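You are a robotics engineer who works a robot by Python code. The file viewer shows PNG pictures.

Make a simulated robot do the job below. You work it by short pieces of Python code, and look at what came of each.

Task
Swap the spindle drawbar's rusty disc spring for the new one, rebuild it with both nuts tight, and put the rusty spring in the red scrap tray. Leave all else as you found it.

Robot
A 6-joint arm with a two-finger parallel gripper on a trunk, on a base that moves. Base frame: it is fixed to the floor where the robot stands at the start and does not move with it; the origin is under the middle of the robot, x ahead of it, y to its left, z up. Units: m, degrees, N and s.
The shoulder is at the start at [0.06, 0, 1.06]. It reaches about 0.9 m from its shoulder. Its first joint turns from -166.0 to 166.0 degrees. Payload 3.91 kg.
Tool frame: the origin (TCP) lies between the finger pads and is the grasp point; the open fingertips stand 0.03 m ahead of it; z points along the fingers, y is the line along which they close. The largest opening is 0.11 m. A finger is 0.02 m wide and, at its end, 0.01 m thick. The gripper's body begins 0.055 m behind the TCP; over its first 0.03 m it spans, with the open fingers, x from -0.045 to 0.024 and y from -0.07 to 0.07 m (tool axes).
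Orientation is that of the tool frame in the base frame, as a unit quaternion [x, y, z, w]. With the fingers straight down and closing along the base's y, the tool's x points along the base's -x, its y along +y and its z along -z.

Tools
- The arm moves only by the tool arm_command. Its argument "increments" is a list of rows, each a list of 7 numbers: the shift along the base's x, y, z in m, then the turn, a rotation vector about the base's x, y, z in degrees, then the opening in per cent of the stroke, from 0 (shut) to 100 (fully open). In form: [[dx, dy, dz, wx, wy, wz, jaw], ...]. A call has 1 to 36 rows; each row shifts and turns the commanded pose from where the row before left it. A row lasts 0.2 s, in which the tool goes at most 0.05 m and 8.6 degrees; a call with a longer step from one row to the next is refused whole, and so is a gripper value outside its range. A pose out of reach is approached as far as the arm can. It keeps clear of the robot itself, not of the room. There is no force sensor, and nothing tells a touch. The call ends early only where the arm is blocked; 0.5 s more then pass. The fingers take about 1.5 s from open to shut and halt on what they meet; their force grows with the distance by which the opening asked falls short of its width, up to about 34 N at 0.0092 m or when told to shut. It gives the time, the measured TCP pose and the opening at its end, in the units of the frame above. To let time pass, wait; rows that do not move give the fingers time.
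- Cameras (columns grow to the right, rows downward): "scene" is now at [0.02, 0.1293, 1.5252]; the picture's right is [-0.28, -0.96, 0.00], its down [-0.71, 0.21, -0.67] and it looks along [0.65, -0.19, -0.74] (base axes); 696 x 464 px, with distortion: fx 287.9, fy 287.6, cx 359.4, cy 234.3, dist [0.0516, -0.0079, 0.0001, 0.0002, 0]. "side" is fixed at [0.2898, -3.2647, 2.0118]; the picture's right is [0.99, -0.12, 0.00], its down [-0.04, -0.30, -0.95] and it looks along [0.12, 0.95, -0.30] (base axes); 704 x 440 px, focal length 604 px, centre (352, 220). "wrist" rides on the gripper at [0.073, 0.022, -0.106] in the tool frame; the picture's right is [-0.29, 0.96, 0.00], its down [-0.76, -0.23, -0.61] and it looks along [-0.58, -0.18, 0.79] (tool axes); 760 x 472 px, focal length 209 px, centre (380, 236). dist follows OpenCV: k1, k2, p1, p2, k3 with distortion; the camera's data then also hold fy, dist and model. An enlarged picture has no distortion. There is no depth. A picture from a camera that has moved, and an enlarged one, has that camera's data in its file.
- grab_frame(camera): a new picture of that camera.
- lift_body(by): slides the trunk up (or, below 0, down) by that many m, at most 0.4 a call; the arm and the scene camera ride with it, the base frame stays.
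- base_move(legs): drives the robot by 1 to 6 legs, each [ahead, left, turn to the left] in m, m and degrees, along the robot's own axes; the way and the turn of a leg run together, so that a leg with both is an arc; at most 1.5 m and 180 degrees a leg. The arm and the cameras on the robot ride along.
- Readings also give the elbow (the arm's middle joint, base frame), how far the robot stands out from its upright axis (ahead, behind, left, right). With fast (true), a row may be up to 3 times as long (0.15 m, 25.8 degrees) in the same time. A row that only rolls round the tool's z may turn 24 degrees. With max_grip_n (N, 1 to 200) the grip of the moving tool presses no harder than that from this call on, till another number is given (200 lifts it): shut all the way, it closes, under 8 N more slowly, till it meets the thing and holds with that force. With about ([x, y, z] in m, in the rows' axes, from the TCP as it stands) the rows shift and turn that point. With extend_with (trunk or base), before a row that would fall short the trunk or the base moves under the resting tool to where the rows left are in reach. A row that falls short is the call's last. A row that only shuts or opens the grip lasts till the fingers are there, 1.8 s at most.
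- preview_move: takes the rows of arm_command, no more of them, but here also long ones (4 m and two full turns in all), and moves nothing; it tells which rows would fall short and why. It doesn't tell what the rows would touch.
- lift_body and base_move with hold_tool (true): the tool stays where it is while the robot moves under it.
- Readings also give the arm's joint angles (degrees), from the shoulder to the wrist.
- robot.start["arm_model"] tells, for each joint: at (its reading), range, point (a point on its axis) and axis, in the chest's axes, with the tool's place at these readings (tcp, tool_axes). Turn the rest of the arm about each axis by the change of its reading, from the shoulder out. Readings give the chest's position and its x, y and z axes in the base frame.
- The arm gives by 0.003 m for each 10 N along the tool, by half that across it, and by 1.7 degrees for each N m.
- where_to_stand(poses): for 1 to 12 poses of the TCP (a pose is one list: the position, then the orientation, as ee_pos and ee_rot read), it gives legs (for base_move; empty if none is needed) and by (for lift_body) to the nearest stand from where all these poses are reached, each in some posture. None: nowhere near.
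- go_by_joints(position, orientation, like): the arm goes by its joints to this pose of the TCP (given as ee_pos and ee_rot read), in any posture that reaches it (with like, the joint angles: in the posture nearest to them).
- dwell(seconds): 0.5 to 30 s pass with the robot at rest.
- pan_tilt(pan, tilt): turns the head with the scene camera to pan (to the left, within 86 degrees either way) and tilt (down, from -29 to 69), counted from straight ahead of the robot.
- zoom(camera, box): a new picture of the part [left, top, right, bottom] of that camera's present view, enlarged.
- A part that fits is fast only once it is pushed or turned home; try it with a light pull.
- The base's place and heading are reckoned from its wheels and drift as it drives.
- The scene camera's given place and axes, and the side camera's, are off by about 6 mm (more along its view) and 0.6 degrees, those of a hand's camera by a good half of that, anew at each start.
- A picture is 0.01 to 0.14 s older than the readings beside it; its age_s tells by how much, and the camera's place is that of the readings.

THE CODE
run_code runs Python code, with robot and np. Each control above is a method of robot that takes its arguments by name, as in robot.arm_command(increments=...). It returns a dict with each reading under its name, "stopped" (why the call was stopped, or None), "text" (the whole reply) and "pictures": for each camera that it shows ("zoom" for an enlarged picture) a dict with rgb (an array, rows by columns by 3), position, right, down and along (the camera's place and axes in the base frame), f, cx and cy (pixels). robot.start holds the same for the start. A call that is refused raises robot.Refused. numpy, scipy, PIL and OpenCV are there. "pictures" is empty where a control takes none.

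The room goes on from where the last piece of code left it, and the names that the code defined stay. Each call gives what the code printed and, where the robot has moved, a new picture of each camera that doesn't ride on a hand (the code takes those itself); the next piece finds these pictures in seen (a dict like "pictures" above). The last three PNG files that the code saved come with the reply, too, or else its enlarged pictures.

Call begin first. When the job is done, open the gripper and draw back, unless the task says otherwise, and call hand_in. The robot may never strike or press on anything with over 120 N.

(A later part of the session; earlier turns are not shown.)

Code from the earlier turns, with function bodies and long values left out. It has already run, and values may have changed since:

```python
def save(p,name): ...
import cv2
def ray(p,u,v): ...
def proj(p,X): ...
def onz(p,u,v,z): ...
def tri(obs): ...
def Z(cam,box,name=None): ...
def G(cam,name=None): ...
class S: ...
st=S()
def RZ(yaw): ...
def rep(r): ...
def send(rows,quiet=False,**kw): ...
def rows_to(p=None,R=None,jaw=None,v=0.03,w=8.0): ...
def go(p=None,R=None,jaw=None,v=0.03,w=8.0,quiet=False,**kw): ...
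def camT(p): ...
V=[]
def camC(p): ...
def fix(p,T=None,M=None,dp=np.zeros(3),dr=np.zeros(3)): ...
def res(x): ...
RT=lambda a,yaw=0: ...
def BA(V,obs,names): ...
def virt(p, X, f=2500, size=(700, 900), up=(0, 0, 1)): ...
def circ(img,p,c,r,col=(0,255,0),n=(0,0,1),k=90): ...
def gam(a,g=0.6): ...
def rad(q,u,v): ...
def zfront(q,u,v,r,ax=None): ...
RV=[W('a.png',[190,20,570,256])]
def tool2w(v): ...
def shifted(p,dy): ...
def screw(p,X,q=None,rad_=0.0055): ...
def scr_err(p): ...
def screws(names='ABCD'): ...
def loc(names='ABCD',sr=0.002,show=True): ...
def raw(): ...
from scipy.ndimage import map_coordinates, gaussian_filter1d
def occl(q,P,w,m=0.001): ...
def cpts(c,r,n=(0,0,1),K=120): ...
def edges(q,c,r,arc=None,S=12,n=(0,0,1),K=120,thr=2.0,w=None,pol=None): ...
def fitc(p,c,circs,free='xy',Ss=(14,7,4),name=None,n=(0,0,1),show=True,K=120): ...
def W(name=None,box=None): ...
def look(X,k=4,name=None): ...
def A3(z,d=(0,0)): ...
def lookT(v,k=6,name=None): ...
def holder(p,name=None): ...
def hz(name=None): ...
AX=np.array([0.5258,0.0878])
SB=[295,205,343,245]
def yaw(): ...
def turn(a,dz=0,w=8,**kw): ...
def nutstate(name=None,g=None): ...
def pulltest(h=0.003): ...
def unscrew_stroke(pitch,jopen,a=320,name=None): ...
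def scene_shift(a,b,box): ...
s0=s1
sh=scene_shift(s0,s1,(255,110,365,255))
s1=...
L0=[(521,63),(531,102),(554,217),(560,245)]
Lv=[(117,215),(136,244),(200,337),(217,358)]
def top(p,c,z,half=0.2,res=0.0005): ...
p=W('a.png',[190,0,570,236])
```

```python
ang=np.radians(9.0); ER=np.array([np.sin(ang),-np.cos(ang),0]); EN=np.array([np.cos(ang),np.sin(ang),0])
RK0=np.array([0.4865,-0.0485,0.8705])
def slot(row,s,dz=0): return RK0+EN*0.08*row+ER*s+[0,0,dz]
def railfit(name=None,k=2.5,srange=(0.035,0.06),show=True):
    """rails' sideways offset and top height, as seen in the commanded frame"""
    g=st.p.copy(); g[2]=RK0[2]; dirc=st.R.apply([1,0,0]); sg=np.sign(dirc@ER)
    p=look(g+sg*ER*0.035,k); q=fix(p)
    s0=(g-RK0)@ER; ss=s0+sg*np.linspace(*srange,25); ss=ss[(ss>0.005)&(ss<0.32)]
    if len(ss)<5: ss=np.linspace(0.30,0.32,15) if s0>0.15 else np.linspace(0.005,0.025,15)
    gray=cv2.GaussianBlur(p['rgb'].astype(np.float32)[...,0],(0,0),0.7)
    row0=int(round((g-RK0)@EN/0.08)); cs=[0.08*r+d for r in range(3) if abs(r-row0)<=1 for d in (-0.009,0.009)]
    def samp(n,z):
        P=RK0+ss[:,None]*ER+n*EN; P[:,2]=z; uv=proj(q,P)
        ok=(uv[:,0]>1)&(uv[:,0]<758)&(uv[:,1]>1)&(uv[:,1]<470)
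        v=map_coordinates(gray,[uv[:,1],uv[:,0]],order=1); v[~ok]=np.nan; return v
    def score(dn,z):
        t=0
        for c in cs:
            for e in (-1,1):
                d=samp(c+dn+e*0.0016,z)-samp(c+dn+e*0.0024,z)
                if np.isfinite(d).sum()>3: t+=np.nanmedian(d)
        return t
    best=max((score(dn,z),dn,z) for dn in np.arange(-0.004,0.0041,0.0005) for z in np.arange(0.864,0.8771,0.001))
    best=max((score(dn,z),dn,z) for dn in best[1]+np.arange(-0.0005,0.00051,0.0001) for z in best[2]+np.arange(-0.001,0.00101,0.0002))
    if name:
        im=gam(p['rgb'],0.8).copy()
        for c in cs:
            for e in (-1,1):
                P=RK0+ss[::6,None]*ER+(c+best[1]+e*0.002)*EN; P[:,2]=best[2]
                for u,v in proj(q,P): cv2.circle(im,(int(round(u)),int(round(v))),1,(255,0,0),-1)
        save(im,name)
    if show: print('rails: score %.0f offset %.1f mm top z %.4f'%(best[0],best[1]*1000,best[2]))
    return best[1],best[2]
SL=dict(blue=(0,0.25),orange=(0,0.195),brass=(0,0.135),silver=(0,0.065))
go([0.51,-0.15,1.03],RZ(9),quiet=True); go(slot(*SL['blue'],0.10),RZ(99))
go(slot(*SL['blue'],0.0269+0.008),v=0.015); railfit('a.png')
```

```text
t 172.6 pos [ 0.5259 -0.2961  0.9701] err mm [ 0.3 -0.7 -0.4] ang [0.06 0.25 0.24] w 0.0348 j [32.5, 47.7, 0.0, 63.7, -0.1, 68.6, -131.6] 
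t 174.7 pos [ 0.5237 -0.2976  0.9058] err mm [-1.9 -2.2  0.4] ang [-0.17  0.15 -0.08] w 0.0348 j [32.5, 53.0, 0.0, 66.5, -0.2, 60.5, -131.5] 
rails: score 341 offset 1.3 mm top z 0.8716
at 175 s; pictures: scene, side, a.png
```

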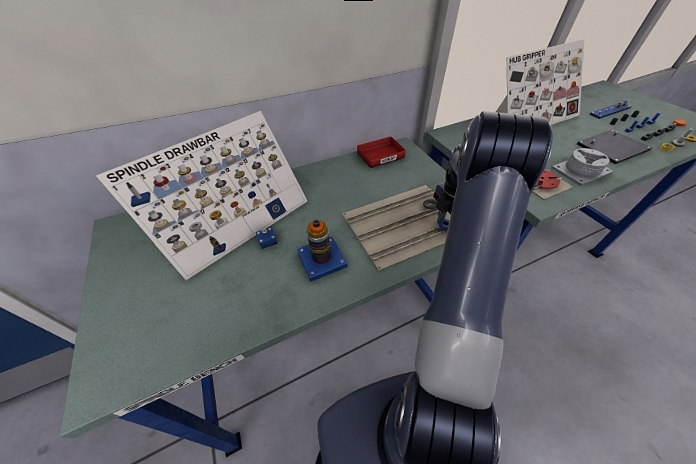

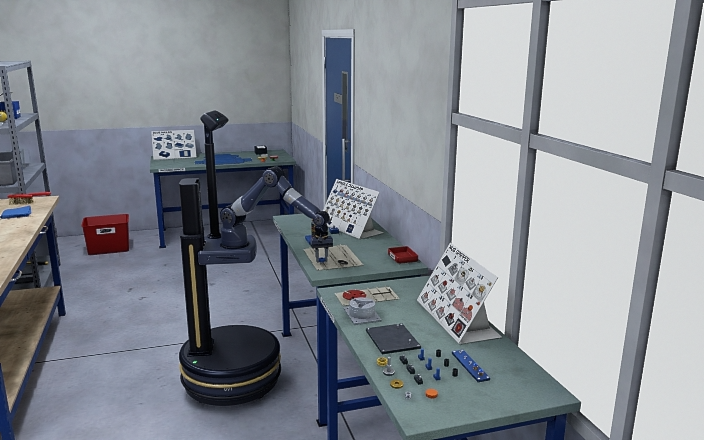

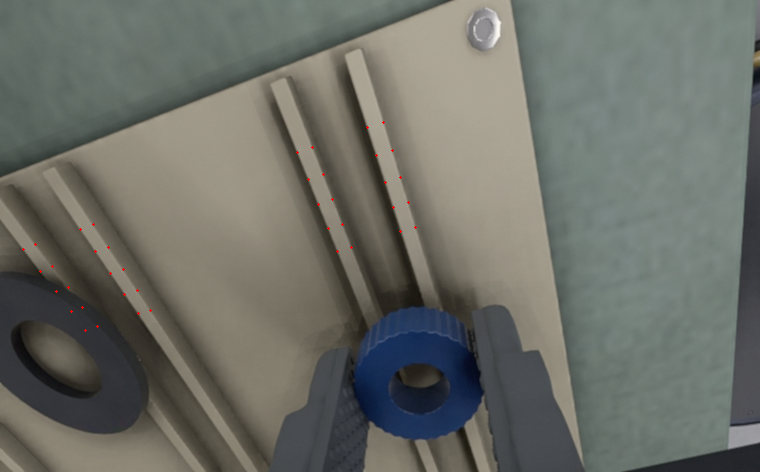

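```python
PARK={}
def setdown(name,zb,jopen,pic=None,dxy=(0,0),**kw):
    """zb: the part's underside in the tool frame"""
    dn,z=railfit(**kw)
    t=slot(*SL[name])+EN*dn; t[2]=z+zb+0.002; go(t,v=0.002,quiet=True)
    dn,z=railfit(**kw); t=st.p.copy(); t[2]=z+zb-0.0006; go(t,v=0.001); railfit(**kw)
    PARK[name]=dict(p=st.p.copy(),R=st.R,zb=zb)
    pa=lookT([0,0,0.025],4)
    go(jaw=jopen); pb=lookT([0,0,0.025],4)
    if pic: save(np.vstack([gam(pa['rgb'],0.8),gam(pb['rgb'],0.8)]),pic)
    go(st.p+[0,0,0.02],v=0.005,quiet=True)
setdown('blue',0.0269,44,'a.png')
go(st.p+[0,0,0.06],quiet=True)
go([0.52,-0.10,1.08],RZ(45),quiet=True); go(A3(1.075),RZ(9),jaw=45)
p=look(A3(1.0),6); 
c=fitc(p,A3(1.0035),[(0,0.0168,(60,180))],'xyr',name='b.png')
c=fitc(p,A3(1.0146),[(0,0.0033,(0,180))],'xyr')
c=fitc(p,A3(1.0146),[(0,0.0075,(0,180))],'xyr',name='c.png')
```

```text
rails: score 364 offset 1.3 mm top z 0.8716
rails: score 343 offset 0.5 mm top z 0.8714
t 176.6 pos [ 0.5261 -0.2959  0.8978] err mm [-0.8 -0.7  0.1] ang [-0.1   0.24  0.08] w 0.0348 j [32.4, 53.8, 0.0, 66.4, -0.1, 59.9, -131.4] 
rails: score 357 offset 0.8 mm top z 0.8712
t 177.2 pos [ 0.5259 -0.2959  0.8981] err mm [-1.  -0.7  0.4] ang [-0.1   0.24  0.08] w 0.0488 j [32.4, 53.8, 0.0, 66.3, -0.2, 60.0, -131.4] 
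t 183.8 pos [0.5245 0.0862 1.076 ] err mm [-1.3 -1.6  1. ] ang [ 0.21  0.25 -0.05] w 0.0488 j [-10.4, 29.3, 0.0, 74.6, 0.2, 76.1, 1.4] 
fit [0.5268 0.0879 1.0035] dr 0.31 n  pts [80] inl 0.97 tool mm [-0.98 -0.02 71.5 ]
fit [0.5265 0.0879 1.0146] dr -0.11 n  pts [120] inl 0.95 tool mm [-0.76  0.02 60.4 ]
fit [0.5267 0.0879 1.0146] dr 0.54 n  pts [120] inl 0.96 tool mm [-0.9 -0.  60.4]
at 184 s; pictures: scene, side, a.png, b.png, c.png
```

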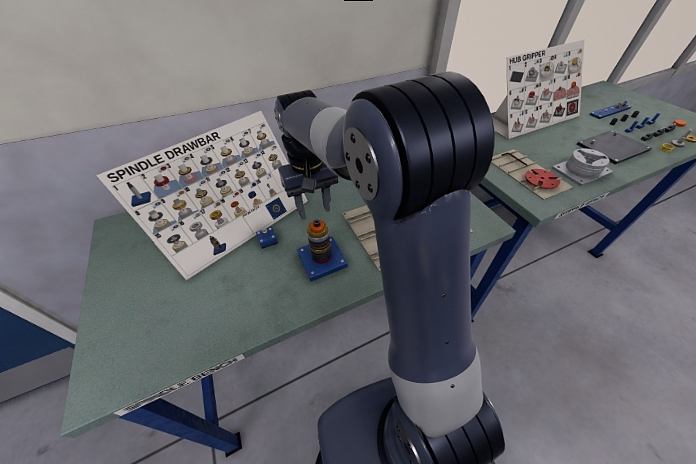

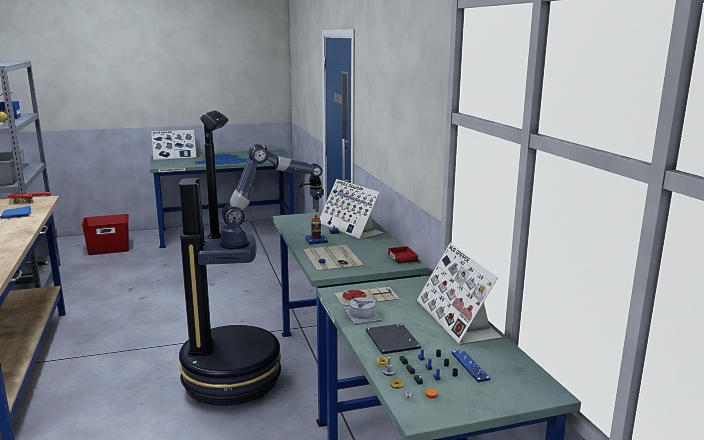

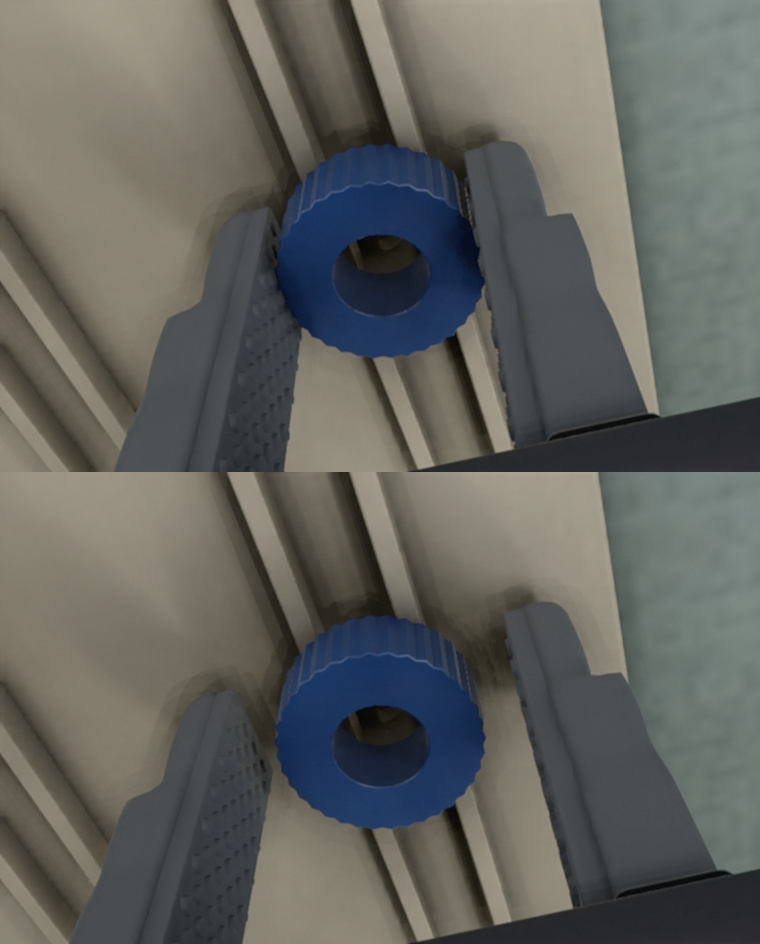

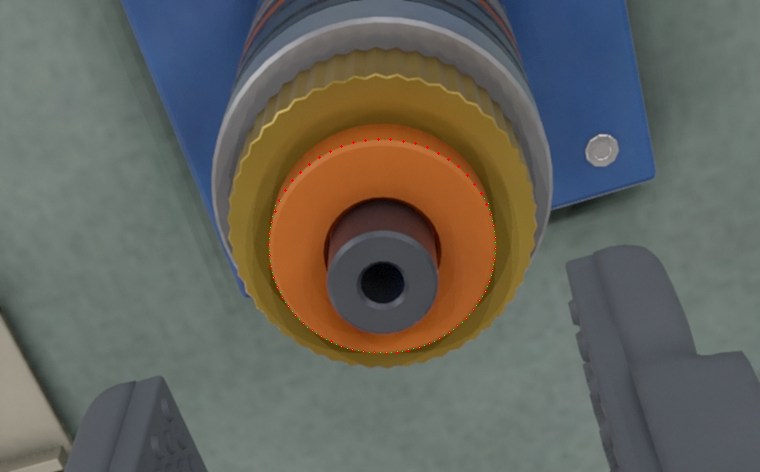

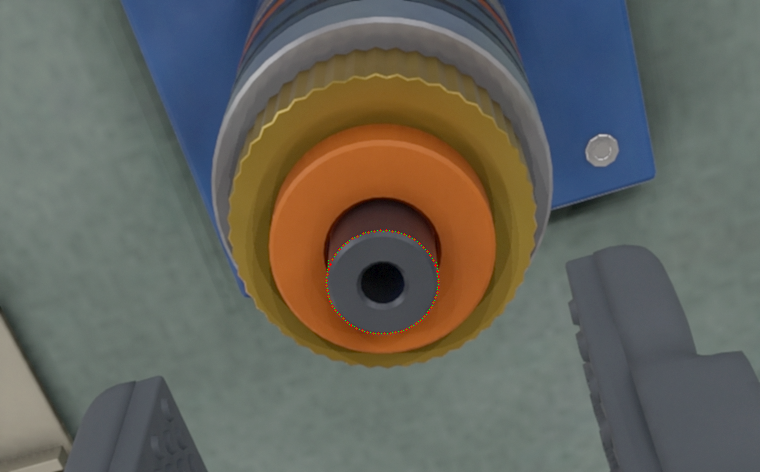

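```python
def shaft(name=None,show=False,k=6):
    p=look(A3(1.005),k)
    c=fitc(p,shaft.c,[(0,0.00803,(0,180)),(0,0.0032,(0,180))],'xy',name=name,show=show); shaft.c=c; shaft.p=p
    return c
shaft.c=A3(1.0146,(0.0008,0))
def fine(d,n=5,quiet=True):
    d=np.array(d,float); return send([list(d/n)+[0,0,0,st.jaw]]*n,quiet=quiet)
go(A3(1.040,(0.0008,0)),v=0.005)
for i,d in enumerate([(0.001,0,0),(-0.001,0,0),(0,0.001,0),(0,-0.001,0),(0.0005,0.0005,0),(-0.0005,-0.0005,0),(0,0,-0.003),(0,0,-0.003),(0,0,-0.003),(0,0,-0.003)]):
    fine(d); c=shaft(); print(d,np.round((c[:2]-AX)*1000,2))
p=look(A3(1.0),6); c=fitc(p,A3(1.0035,shaft.c[:2]-AX),[(0,0.0171,(60,180)),(0.0111,0.00803,(0,180))],'xyz',name='b.png')
```

```text
t 185.7 pos [0.5265 0.0868 1.0417] err mm [-0.1 -1.   1.7] ang [ 0.2   0.36 -0.05] w 0.0488 j [-10.4, 31.7, 0.0, 77.6, 0.2, 70.8, 1.4] 
(0.001, 0, 0) [ 0.65 -1.1 ]
(-0.001, 0, 0) [-0.12 -1.02]
(0, 0.001, 0) [ 0.68 -0.03]
(0, -0.001, 0) [ 0.69 -1.04]
(0.0005, 0.0005, 0) [ 0.66 -0.34]
(-0.0005, -0.0005, 0) [0.37 0.28]
(0, 0, -0.003) [ 0.2  -0.29]
(0, 0, -0.003) [ 0.62 -0.18]
(0, 0, -0.003) [0.98 0.38]
(0, 0, -0.003) [1.2  0.39]
fit [0.5261 0.0883 1.0051]  n  pts [80, 120] inl 0.92 tool mm [ 0.44  0.61 22.86]
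at 198 s; pictures: scene, side, b.png
```

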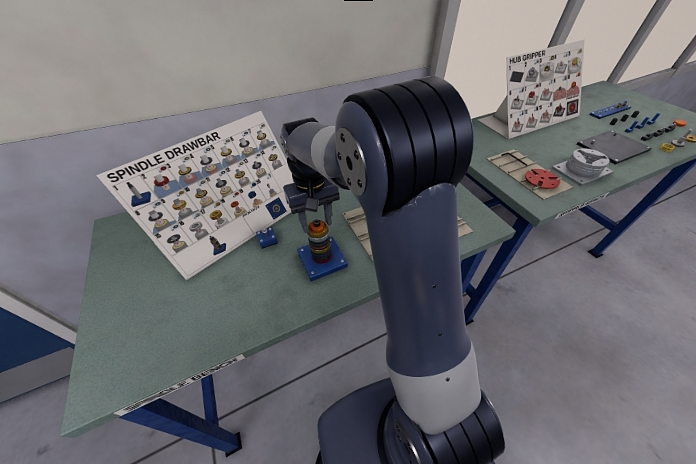

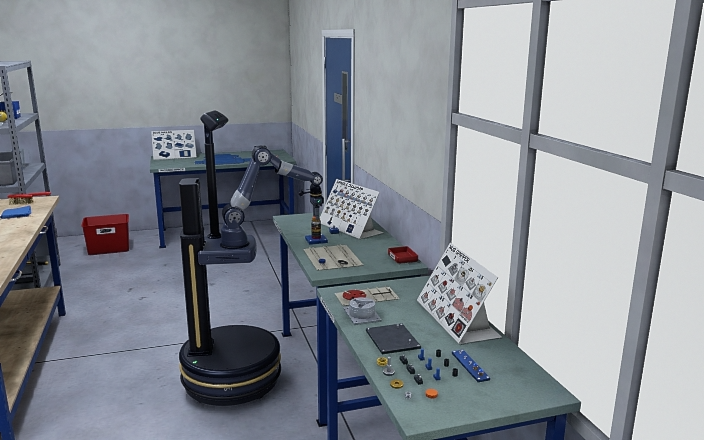

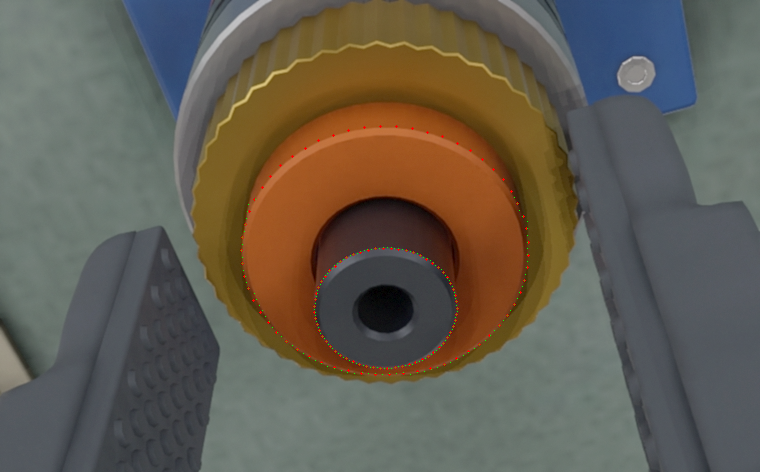

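```python
def ofit(name=None):
    p=look(A3(1.0),6); c=fitc(p,ofit.c,[(0,0.0171,(60,180)),(0.0111,0.00803,(0,180))],'xyz',name=name,show=False); ofit.c=c
    s=Z('scene',SB); 
    print('cmd z %.4f read %.4f'%(st.p[2],st.last['ee_pos'][2]),'orange top in tool',np.round(st.R.inv().apply(c-st.p)*1000,2),'inl %.2f'%fitc.inl, 'scene',np.round(scene_shift(ofit.s,s,ofit.box)[:2],2) if ofit.s else '')
    return s
ofit.c=c; ofit.s=None
fine([0,0,0.003]); go(jaw=38,quiet=True); s=ofit(); save(s,'a.png'); ofit.s=s; ofit.box=(130,20,230,200)
for i in range(6):
    fine([0,0,-0.001],3); s=ofit('c.png')
save(s,'b.png')
```

```text
cmd z 1.0310 read 1.0326 orange top in tool [ 0.69 -0.19 26.81] inl 0.90 scene 
cmd z 1.0300 read 1.0309 orange top in tool [ 0.29 -0.06 25.78] inl 0.88 scene [1.96 5.15]
cmd z 1.0290 read 1.0282 orange top in tool [ 0.29  0.36 24.39] inl 0.89 scene [ 5.01 10.  ]
cmd z 1.0280 read 1.0298 orange top in tool [ 1.16 -0.16 23.84] inl 0.90 scene [ 1.69 10.4 ]
cmd z 1.0270 read 1.0282 orange top in tool [ 0.7  -0.21 23.12] inl 0.89 scene [ 2.68 15.1 ]
cmd z 1.0260 read 1.0287 orange top in tool [ 0.9   0.21 22.53] inl 0.91 scene [ 4.84 17.41]
cmd z 1.0250 read 1.0286 orange top in tool [ 0.7   0.17 22.6 ] inl 0.89 scene [ 5.27 20.7 ]
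at 204 s; pictures: scene, side, a.png, c.png, b.png
```

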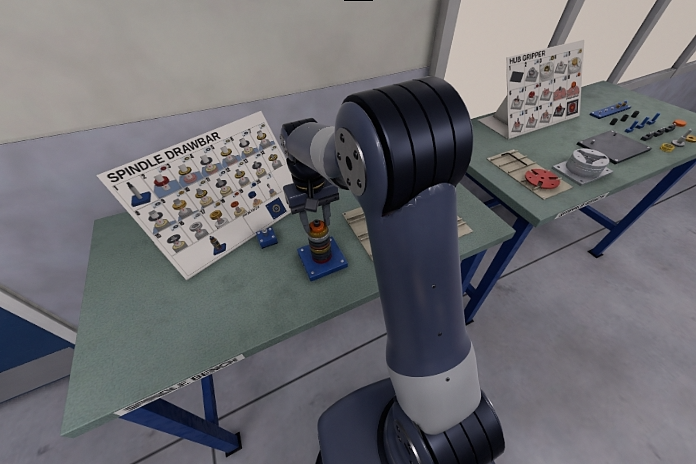

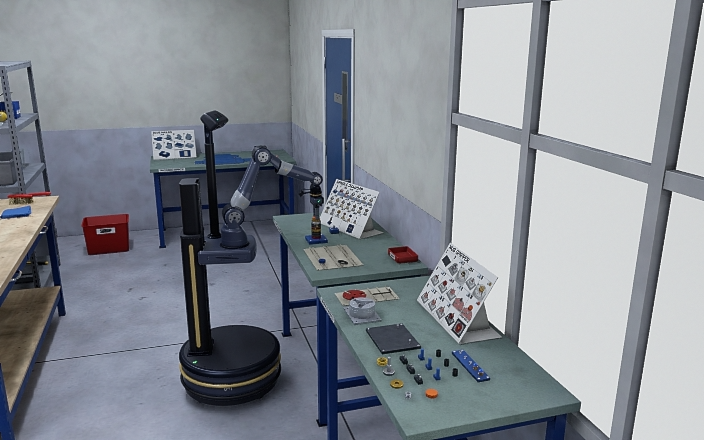

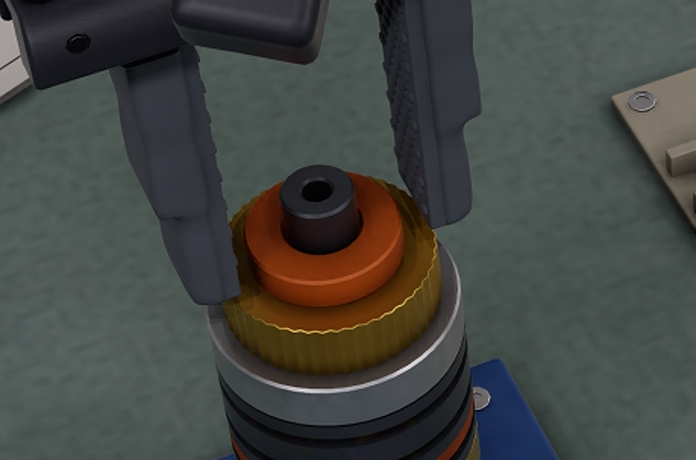

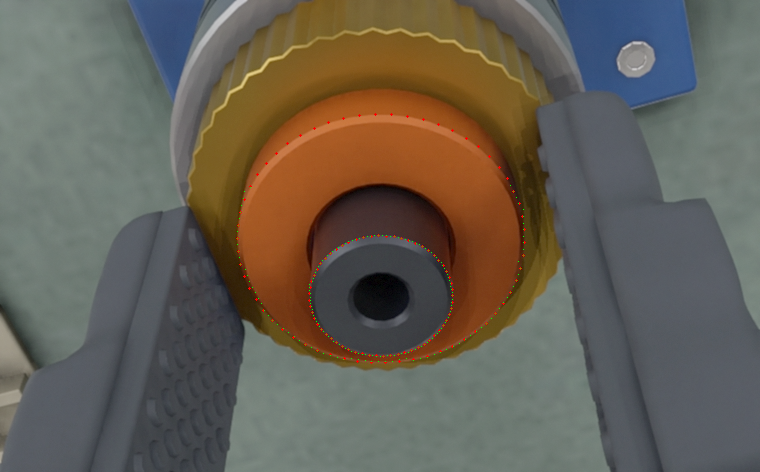

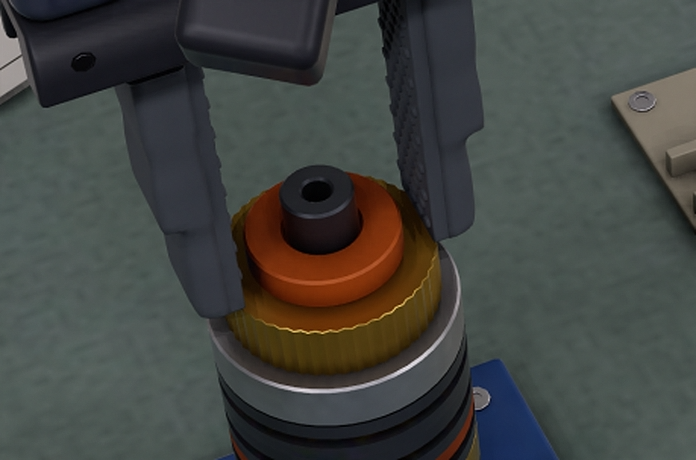

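```python
fine([-0.0006,0,0.003]); ofit()
go(jaw=0); ofit('a.png')
go(st.p+[0,0,0.024],v=0.002); go(st.p+[0,0,0.02],v=0.01)
p=lookT([0,0,0.04],6); c=fitc(p,tool2w([0,0,0.0245]),[(0,0.0171,(100,180)),(0,0.0085,(0,180)),(-0.007,0.0171,(0,70))],'xyz',name='b.png')
s=Z('scene',[290,190,348,245],'c.png')
```

```text
cmd z 1.0280 read 1.0289 orange top in tool [ 0.75 -0.34 23.98] inl 0.90 scene [ 1.34 12.79]
t 206.2 pos [0.5246 0.0873 1.0293] err mm [-1.4 -0.5  1.3] ang [-0.01  0.11 -0.05] w 0.0321 j [-10.5, 32.4, 0.0, 78.6, 0.0, 69.1, 1.5] 
cmd z 1.0280 read 1.0293 orange top in tool [ 0.86 -0.03 24.58] inl 0.92 scene [25.58 13.73]
t 208.9 pos [0.5247 0.0874 1.0534] err mm [-1.3 -0.4  1.4] ang [-0.02  0.23 -0.05] w 0.0321 j [-10.6, 30.9, 0.0, 76.6, 0.0, 72.7, 1.6] 
t 209.7 pos [0.5239 0.0865 1.0736] err mm [-2.1 -1.3  1.6] ang [-0.01  0.11 -0.05] w 0.0321 j [-10.5, 29.7, 0.0, 74.7, 0.0, 75.7, 1.5] 
fit [0.5255 0.0875 1.0464]  n  pts [36, 120, 38] inl 0.93 tool mm [ 0.56 -0.2  25.63]
at 210 s; pictures: scene, side, a.png, b.png, c.png
```

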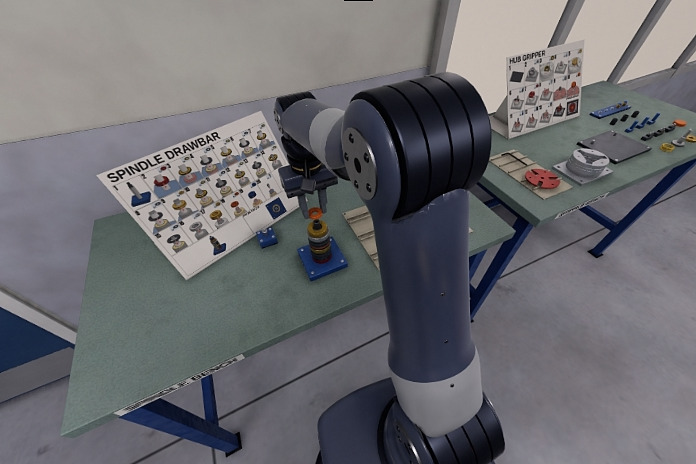

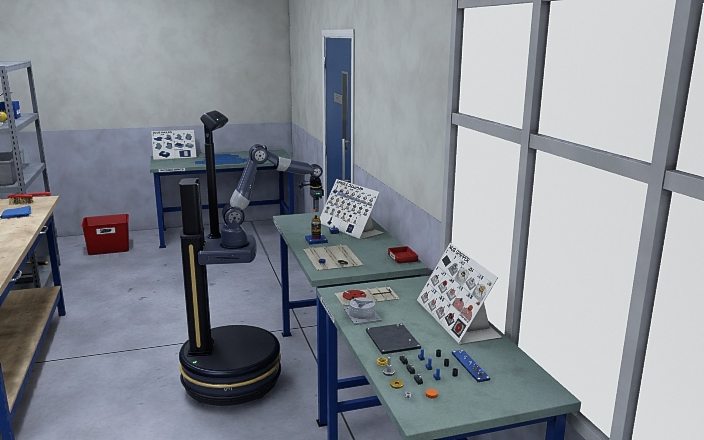

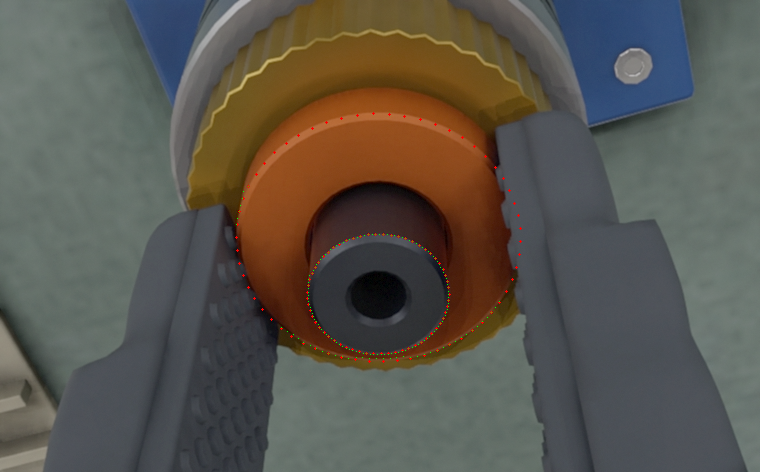

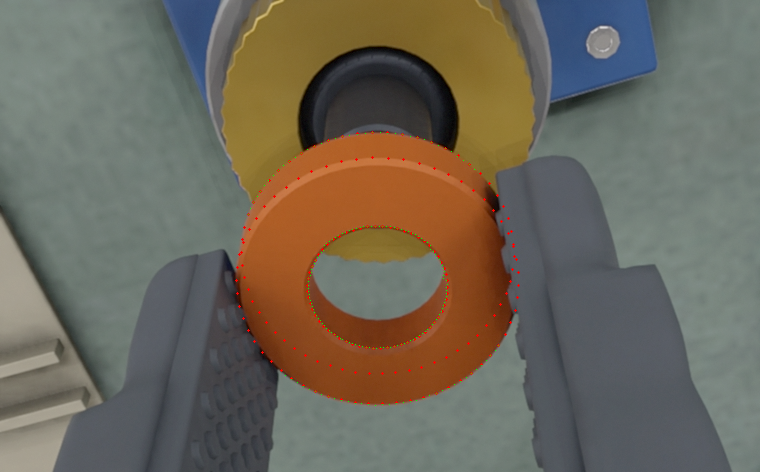

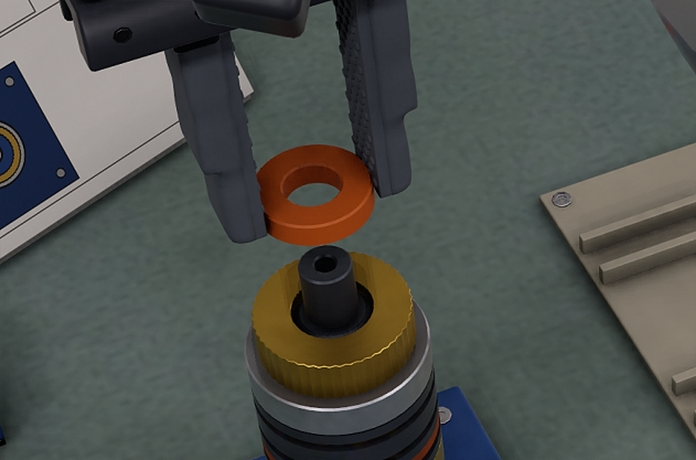

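```python
def to_rack(name,zb):
    t=slot(*SL[name]); 
    if st.p[2]<1.075: go([st.p[0],st.p[1],1.075],quiet=True)
    go([0.53,-0.05,1.075],RZ(50),quiet=True,v=0.025); go([t[0],t[1],1.0],RZ(99),quiet=True,v=0.025)
    go(t+[0,0,zb+0.03],v=0.02,quiet=True); go(t+[0,0,zb+0.009],v=0.007)
def to_spindle(z=1.075,yw=9,jaw=None):
    go([st.p[0],st.p[1],max(st.p[2],0.97)],quiet=True,v=0.02)
    go([0.53,-0.06,1.08],RZ(50),quiet=True,v=0.025); go(A3(1.08),RZ(yw),jaw=jaw,quiet=True,v=0.025); go(A3(z),v=0.01)
to_rack('orange',0.0318); setdown('orange',0.0318,42,'a.png')
to_spindle(1.05,9,56)
p=look(A3(1.0),5); c=fitc(p,A3(0.9967),[(0,0.0239,(0,180)),(0.0179,0.00803,(0,180))],'xyz',name='b.png')
sB0=Z('scene',SB,'c.png')
```

```text
t 216.7 pos [ 0.5172 -0.2427  0.9118] err mm [ 0.2 -1.6  0.5] ang [ 0.26 -0.22 -0.08] w 0.0321 j [28.1, 47.9, 0.0, 75.0, 0.3, 56.9, -127.2] 
rails: score 151 offset 0.5 mm top z 0.8706
rails: score 127 offset 2.0 mm top z 0.8690
t 219.0 pos [ 0.5164 -0.2413  0.9033] err mm [-1.1 -0.3  3.1] ang [ 0.11 -0.4  -0.08] w 0.0321 j [28.0, 48.7, 0.0, 75.4, 0.2, 55.7, -127.0] 
rails: score 141 offset 0.4 mm top z 0.8680
t 219.6 pos [ 0.5173 -0.2409  0.9019] err mm [-0.2  0.1  1.7] ang [ 0.1  -0.24 -0.08] w 0.0459 j [27.9, 48.9, 0.0, 75.4, 0.2, 55.5, -127.0] 
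t 227.2 pos [0.5242 0.0871 1.0513] err mm [-1.6 -0.7  1.3] ang [-0.12  0.11  0.06] w 0.0616 j [-10.6, 30.9, 0.0, 76.8, -0.1, 72.4, 1.7] 
fit [0.5259 0.0872 0.9962]  n  pts [120, 119] inl 0.66 tool mm [-0.   -0.55 53.82]
at 227 s; pictures: scene, side, a.png, b.png, c.png
```

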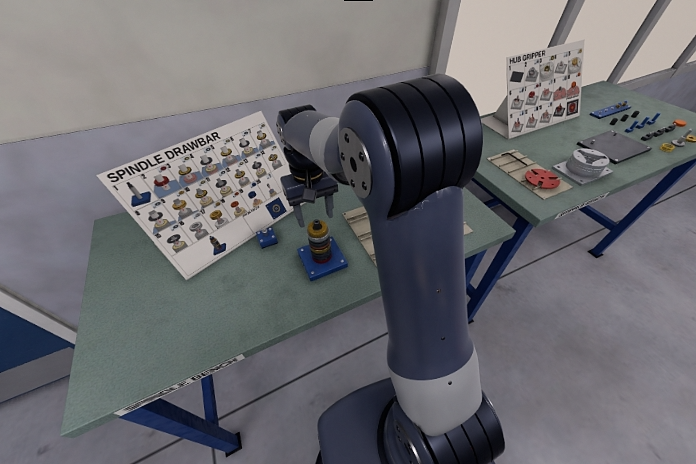

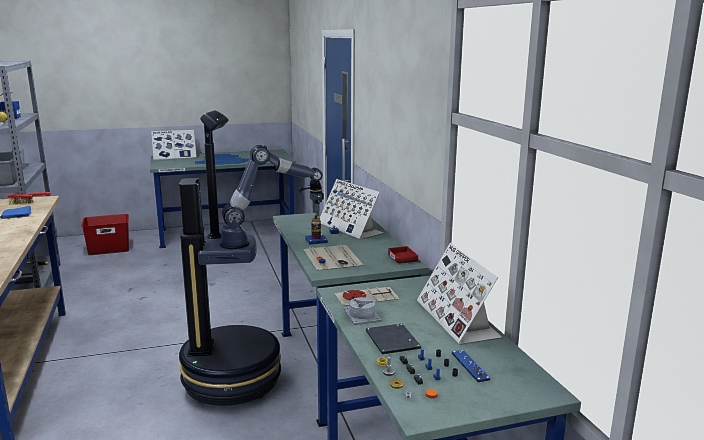

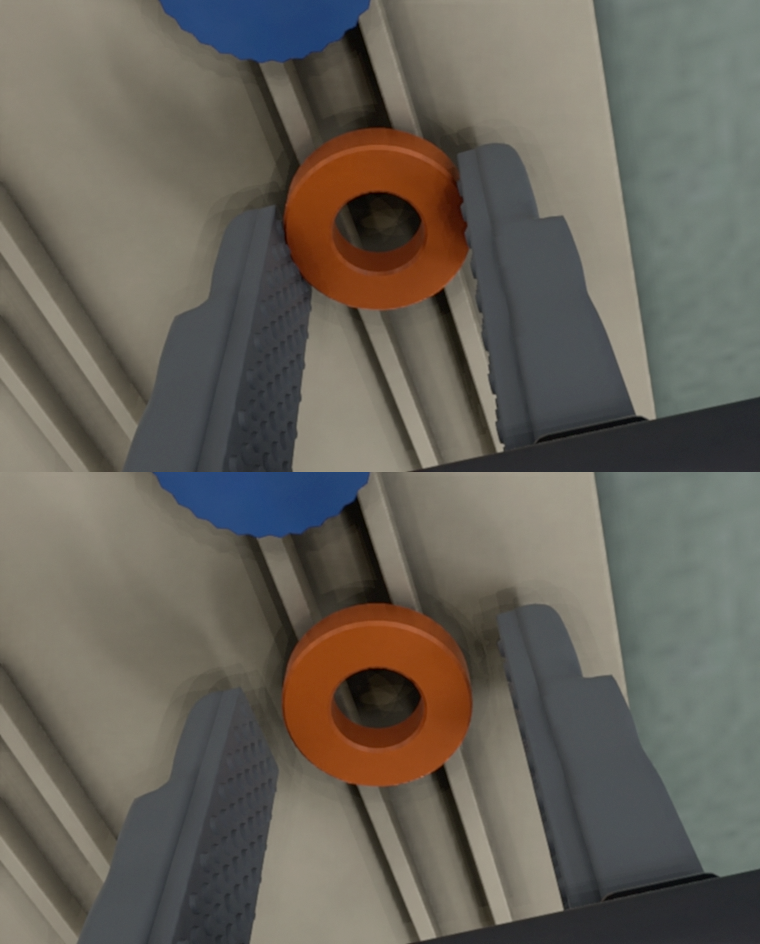

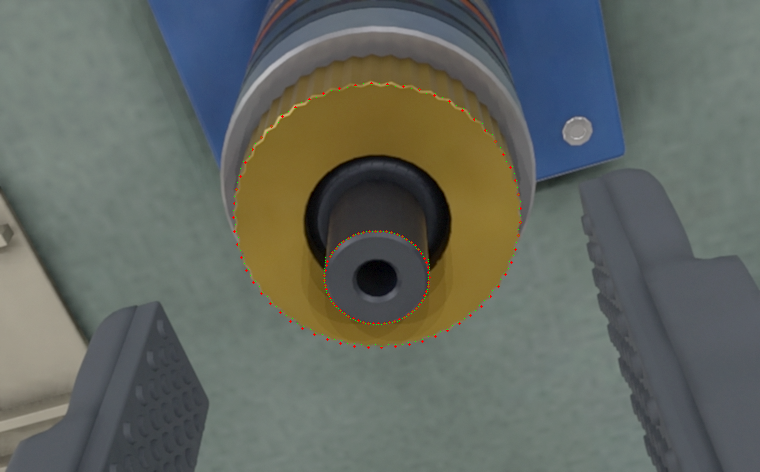

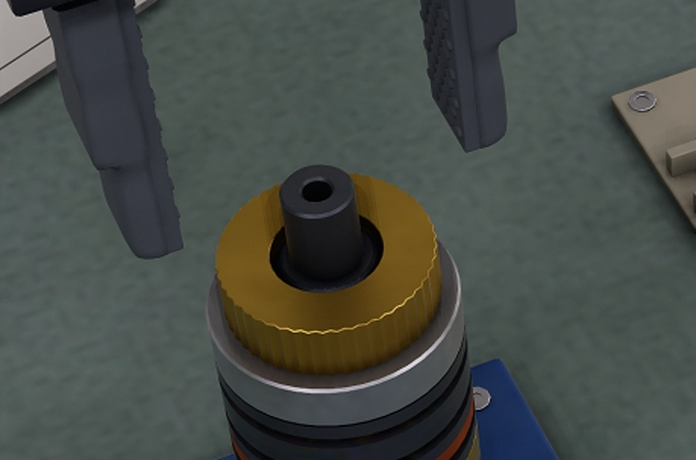

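```python
turn(-159,w=16,quiet=True); go(A3(1.0150),v=0.005)
def bfit(name=None,z=None):
    p=lookT([0,0,0.02],4.6,name)
    c=fitc(p,tool2w([0,0,bfit.zt]),[(0,0.0239,(0,180)),(0,0.0122,(0,100))],'xyz',show=False)
    t=st.R.inv().apply(c-st.p); bfit.zt=t[2]
    print('brass top in tool',np.round(t*1000,2),'inl %.2f'%fitc.inl,'cmd z %.4f read %.4f'%(st.p[2],st.last['ee_pos'][2])); return c
bfit.zt=0.0183
c=bfit(); 
go(jaw=0); bfit('a.png')
turn(20,w=3); bfit('b.png')
turn(140,0.0006,w=8); bfit('c.png'); s=Z('scene',SB); print(scene_shift(sB0,s,(250,300,400,370))); totb=160
```

```text
t 231.2 pos [0.5244 0.0869 1.0176] err mm [-1.4 -0.9  2.6] ang [0.19 0.17 0.02] w 0.0616 j [-10.5, 33.2, 0.0, 79.7, 0.2, 67.3, 160.3] 
brass top in tool [-0.79  0.14 20.27] inl 0.74 cmd z 1.0150 read 1.0176
t 232.3 pos [0.5241 0.0865 1.0173] err mm [-1.7 -1.3  2.3] ang [-0.31  0.27  0.02] w 0.0472 j [-10.6, 33.2, 0.0, 79.7, 0.0, 67.3, 160.4] 
brass top in tool [-0.17 -0.12 19.75] inl 0.76 cmd z 1.0150 read 1.0173
t 234.0 pos [0.5243 0.0867 1.0174] err mm [-1.5 -1.1  2.4] ang [-0.21 -0.1  -0.46] w 0.0470 j [-10.5, 33.2, 0.0, 79.8, -0.1, 67.1, 140.9] 
brass top in tool [-0.43 -0.08 19.68] inl 0.82 cmd z 1.0150 read 1.0174
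t 237.9 pos [0.5239 0.0865 1.018 ] err mm [-1.9 -1.3  2.4] ang [ 0.01 -0.11  0.1 ] w 0.0470 j [-10.5, 33.0, 0.0, 79.9, 0.1, 67.0, 0.4] 
brass top in tool [-0.58 -0.11 19.98] inl 0.82 cmd z 1.0156 read 1.0180
(np.float32(-0.30500793), np.float32(-2.6243591), 0.8834273815155029)
at 238 s; pictures: scene, side, a.png, b.png, c.png
```

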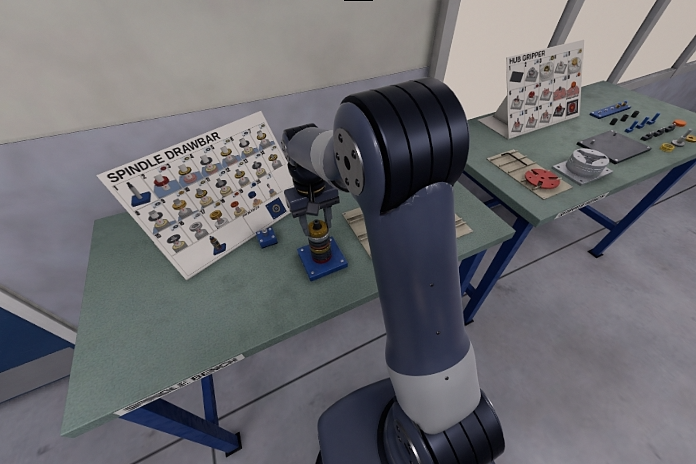

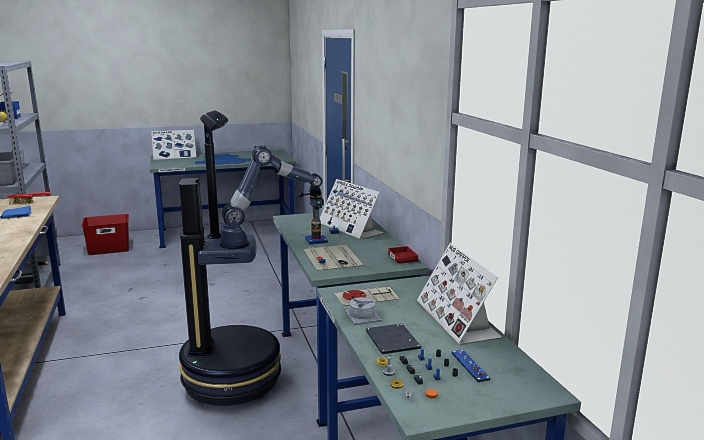

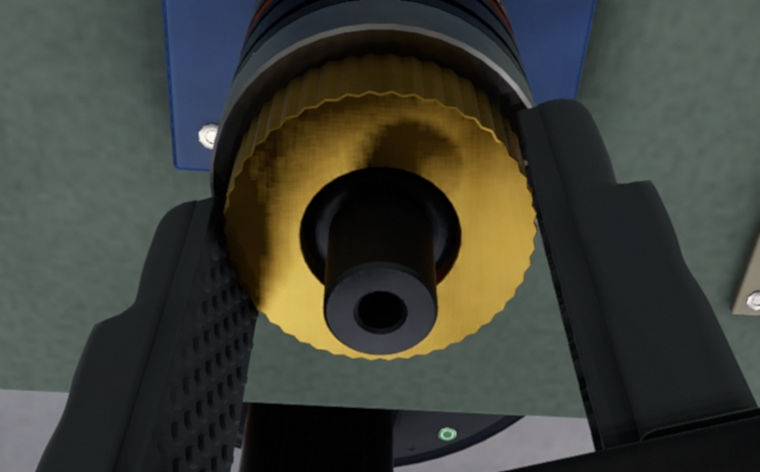

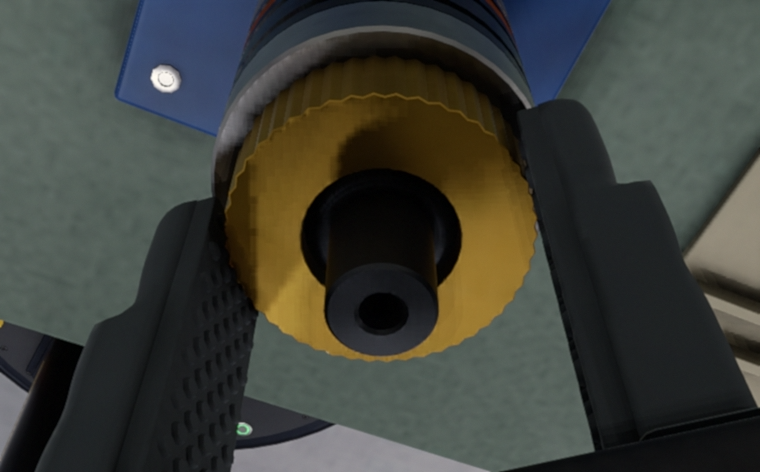

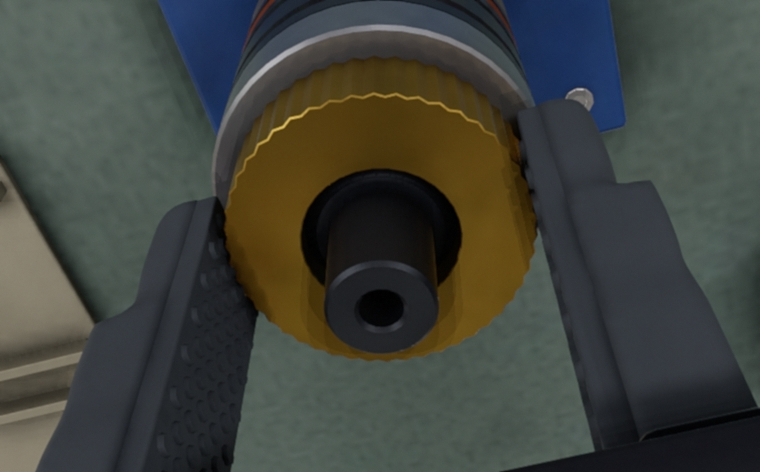

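```python
def brise(name=None):
    s=Z('scene',SB,name)
    # hole's near edge and the top's near edge, against the silver ring's near edge
    a=scene_shift(sB0,s,(270,270,385,345)); b=scene_shift(sB0,s,(260,385,400,440))
    print('brass rise %.2f mm (match %.2f), ref %.2f'%(-(a[1]-b[1])/3.2,a[2],b[1])); return -(a[1]-b[1])/3.2
turn(160,0.0007,w=10); totb+=160; brise()
for k in range(2):
    go(jaw=56,quiet=True); turn(-320,w=16,quiet=True); bfit(); go(jaw=0,quiet=True); turn(320,0.0015,w=10); totb+=320; print(totb); brise('ab'[k]+'.png')
```

```text
t 241.4 pos [0.5249 0.0875 1.0181] err mm [-0.9 -0.3  1.8] ang [-0.12 -0.1   0.24] w 0.0470 j [-10.5, 33.1, 0.0, 79.7, -0.1, 67.2, -159.8] 
brass rise 1.29 mm (match 0.88), ref -0.60
brass top in tool [-0.71  0.37 18.17] inl 0.76 cmd z 1.0163 read 1.0179
t 254.4 pos [0.5259 0.0861 1.0172] err mm [ 0.1 -1.7 -0.6] ang [-0.12 -0.1   0.36] w 0.0473 j [-10.5, 33.2, 0.0, 79.7, -0.1, 67.1, -159.8] 
640
brass rise 2.65 mm (match 0.92), ref -0.31
brass top in tool [-0.63 -0.51 16.69] inl 0.76 cmd z 1.0178 read 1.0167
t 267.2 pos [0.5257 0.0868 1.0172] err mm [-0.1 -1.  -2.1] ang [-0.01 -0.11  0.13] w 0.0474 j [-10.5, 33.1, 0.0, 79.6, 0.0, 67.1, -159.7] 
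960
brass rise 3.95 mm (match 0.95), ref -0.32
at 267 s; pictures: scene, side, a.png, b.png
```

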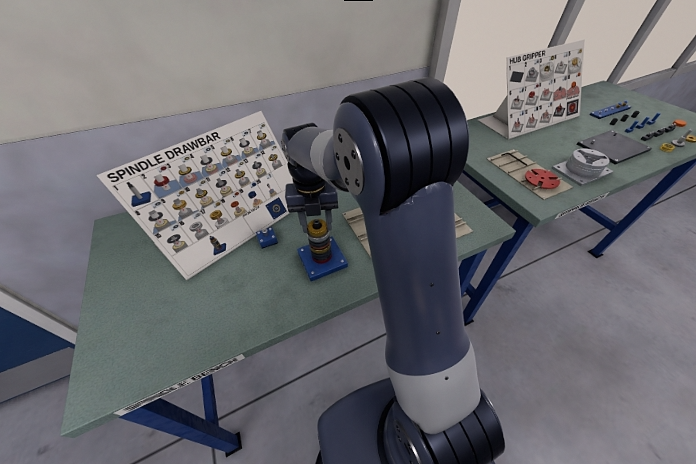

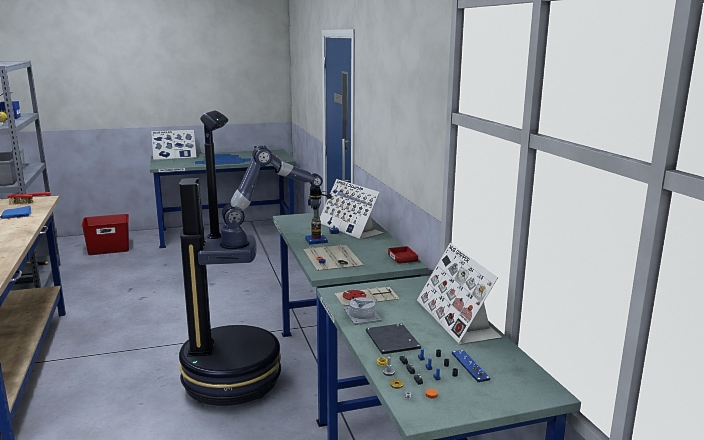

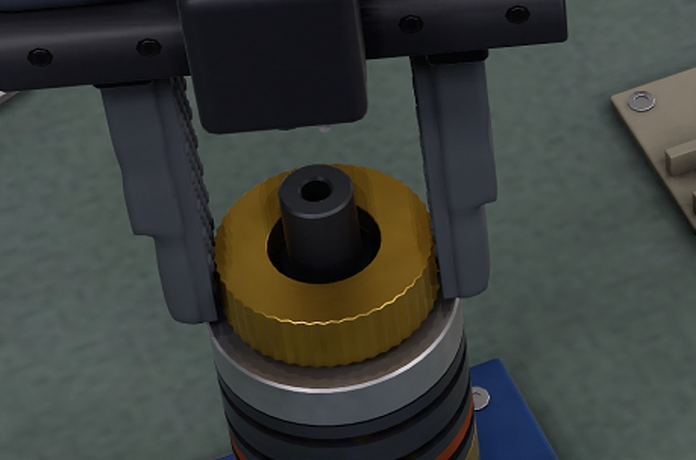

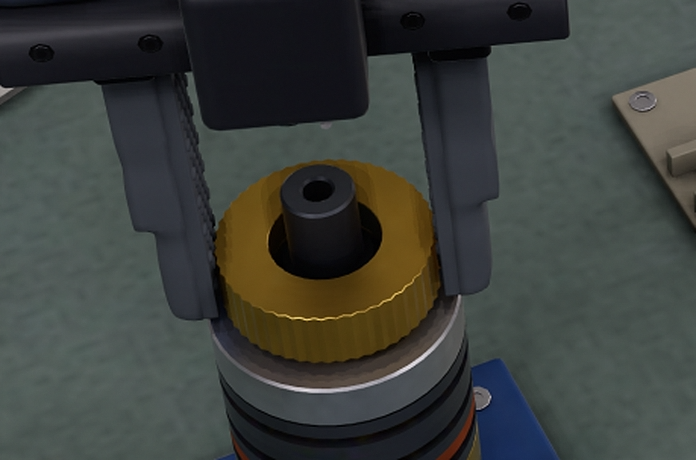

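```python
st.p[2]-=0.0043
_send=send
def send(rows,quiet=False,**kw):
    a=np.array(rows,float); cum=np.round(np.cumsum(a[:,:3],0),4); a[:,:3]=np.round(np.diff(np.vstack([np.zeros(3),cum]),axis=0),4); a[:,3:6]=np.round(a[:,3:6],3)
    return _send(a.tolist(),quiet=quiet,**kw)
go(jaw=56,quiet=True); fine([0,0,0.002]); turn(-320,w=16,quiet=True); bfit(); go(jaw=0,quiet=True); turn(320,0.0018,w=10); totb+=320; print(totb); h0=brise('a.png')
pulltest(0.003); h1=brise('b.png')
```

```text
brass top in tool [-0.56 -0.4  18.08] inl 0.75 cmd z 1.0170 read 1.0192
t 281.5 pos [0.5244 0.0861 1.0198] err mm [-1.4 -1.7  1. ] ang [-0.1   0.12  0.13] w 0.0470 j [-10.6, 32.9, 0.0, 79.5, -0.1, 67.7, -159.6] 
1280
brass rise 5.23 mm (match 0.89), ref 0.31
pull: rose 0.1 mm of 3.0
brass rise 5.30 mm (match 0.90), ref -0.36
at 282 s; pictures: scene, side, a.png, b.png
```

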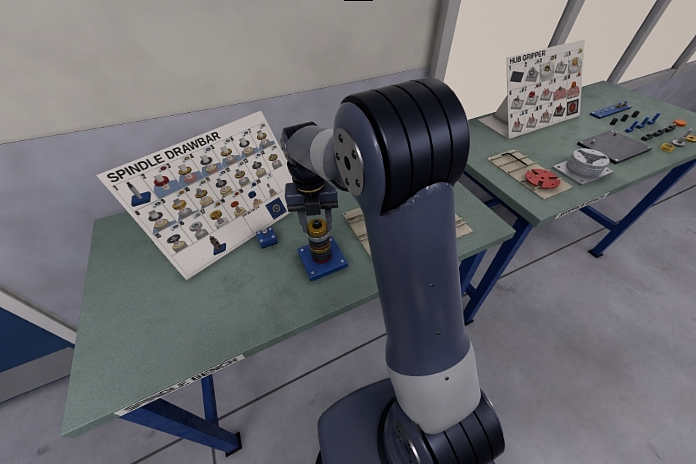

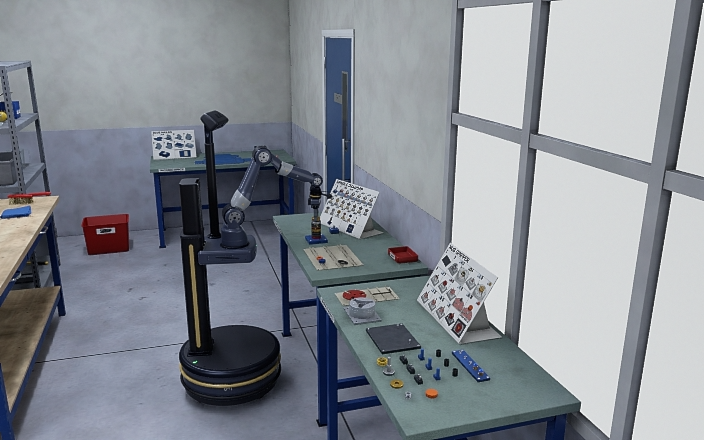

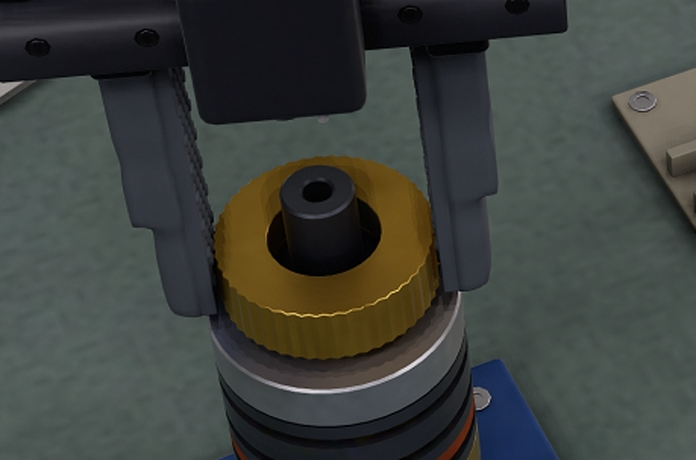

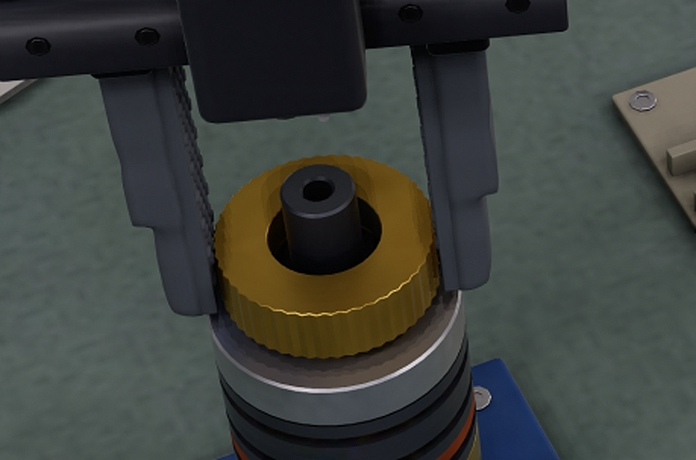

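```python
fine([0,0,-0.003],2)
go(jaw=56,quiet=True); turn(-320,w=16,quiet=True); bfit(); go(jaw=0,quiet=True); turn(320,0.0018,w=10); totb+=320; print(totb); h0=brise('a.png')
pulltest(0.003); h1=brise('b.png')
```

```text
brass top in tool [-1.07 -0.95 18.02] inl 0.75 cmd z 1.0188 read 1.0186
t 295.6 pos [0.5241 0.0871 1.0214] err mm [-1.7 -0.7  0.8] ang [-0.08  0.35  0.24] w 0.0471 j [-10.6, 32.9, 0.0, 79.2, -0.1, 68.1, -159.7] 
1600
brass rise 7.05 mm (match 0.86), ref 0.23
pull: rose 2.8 mm of 3.0
brass rise 9.68 mm (match 0.87), ref 0.21
at 296 s; pictures: scene, side, a.png, b.png
```

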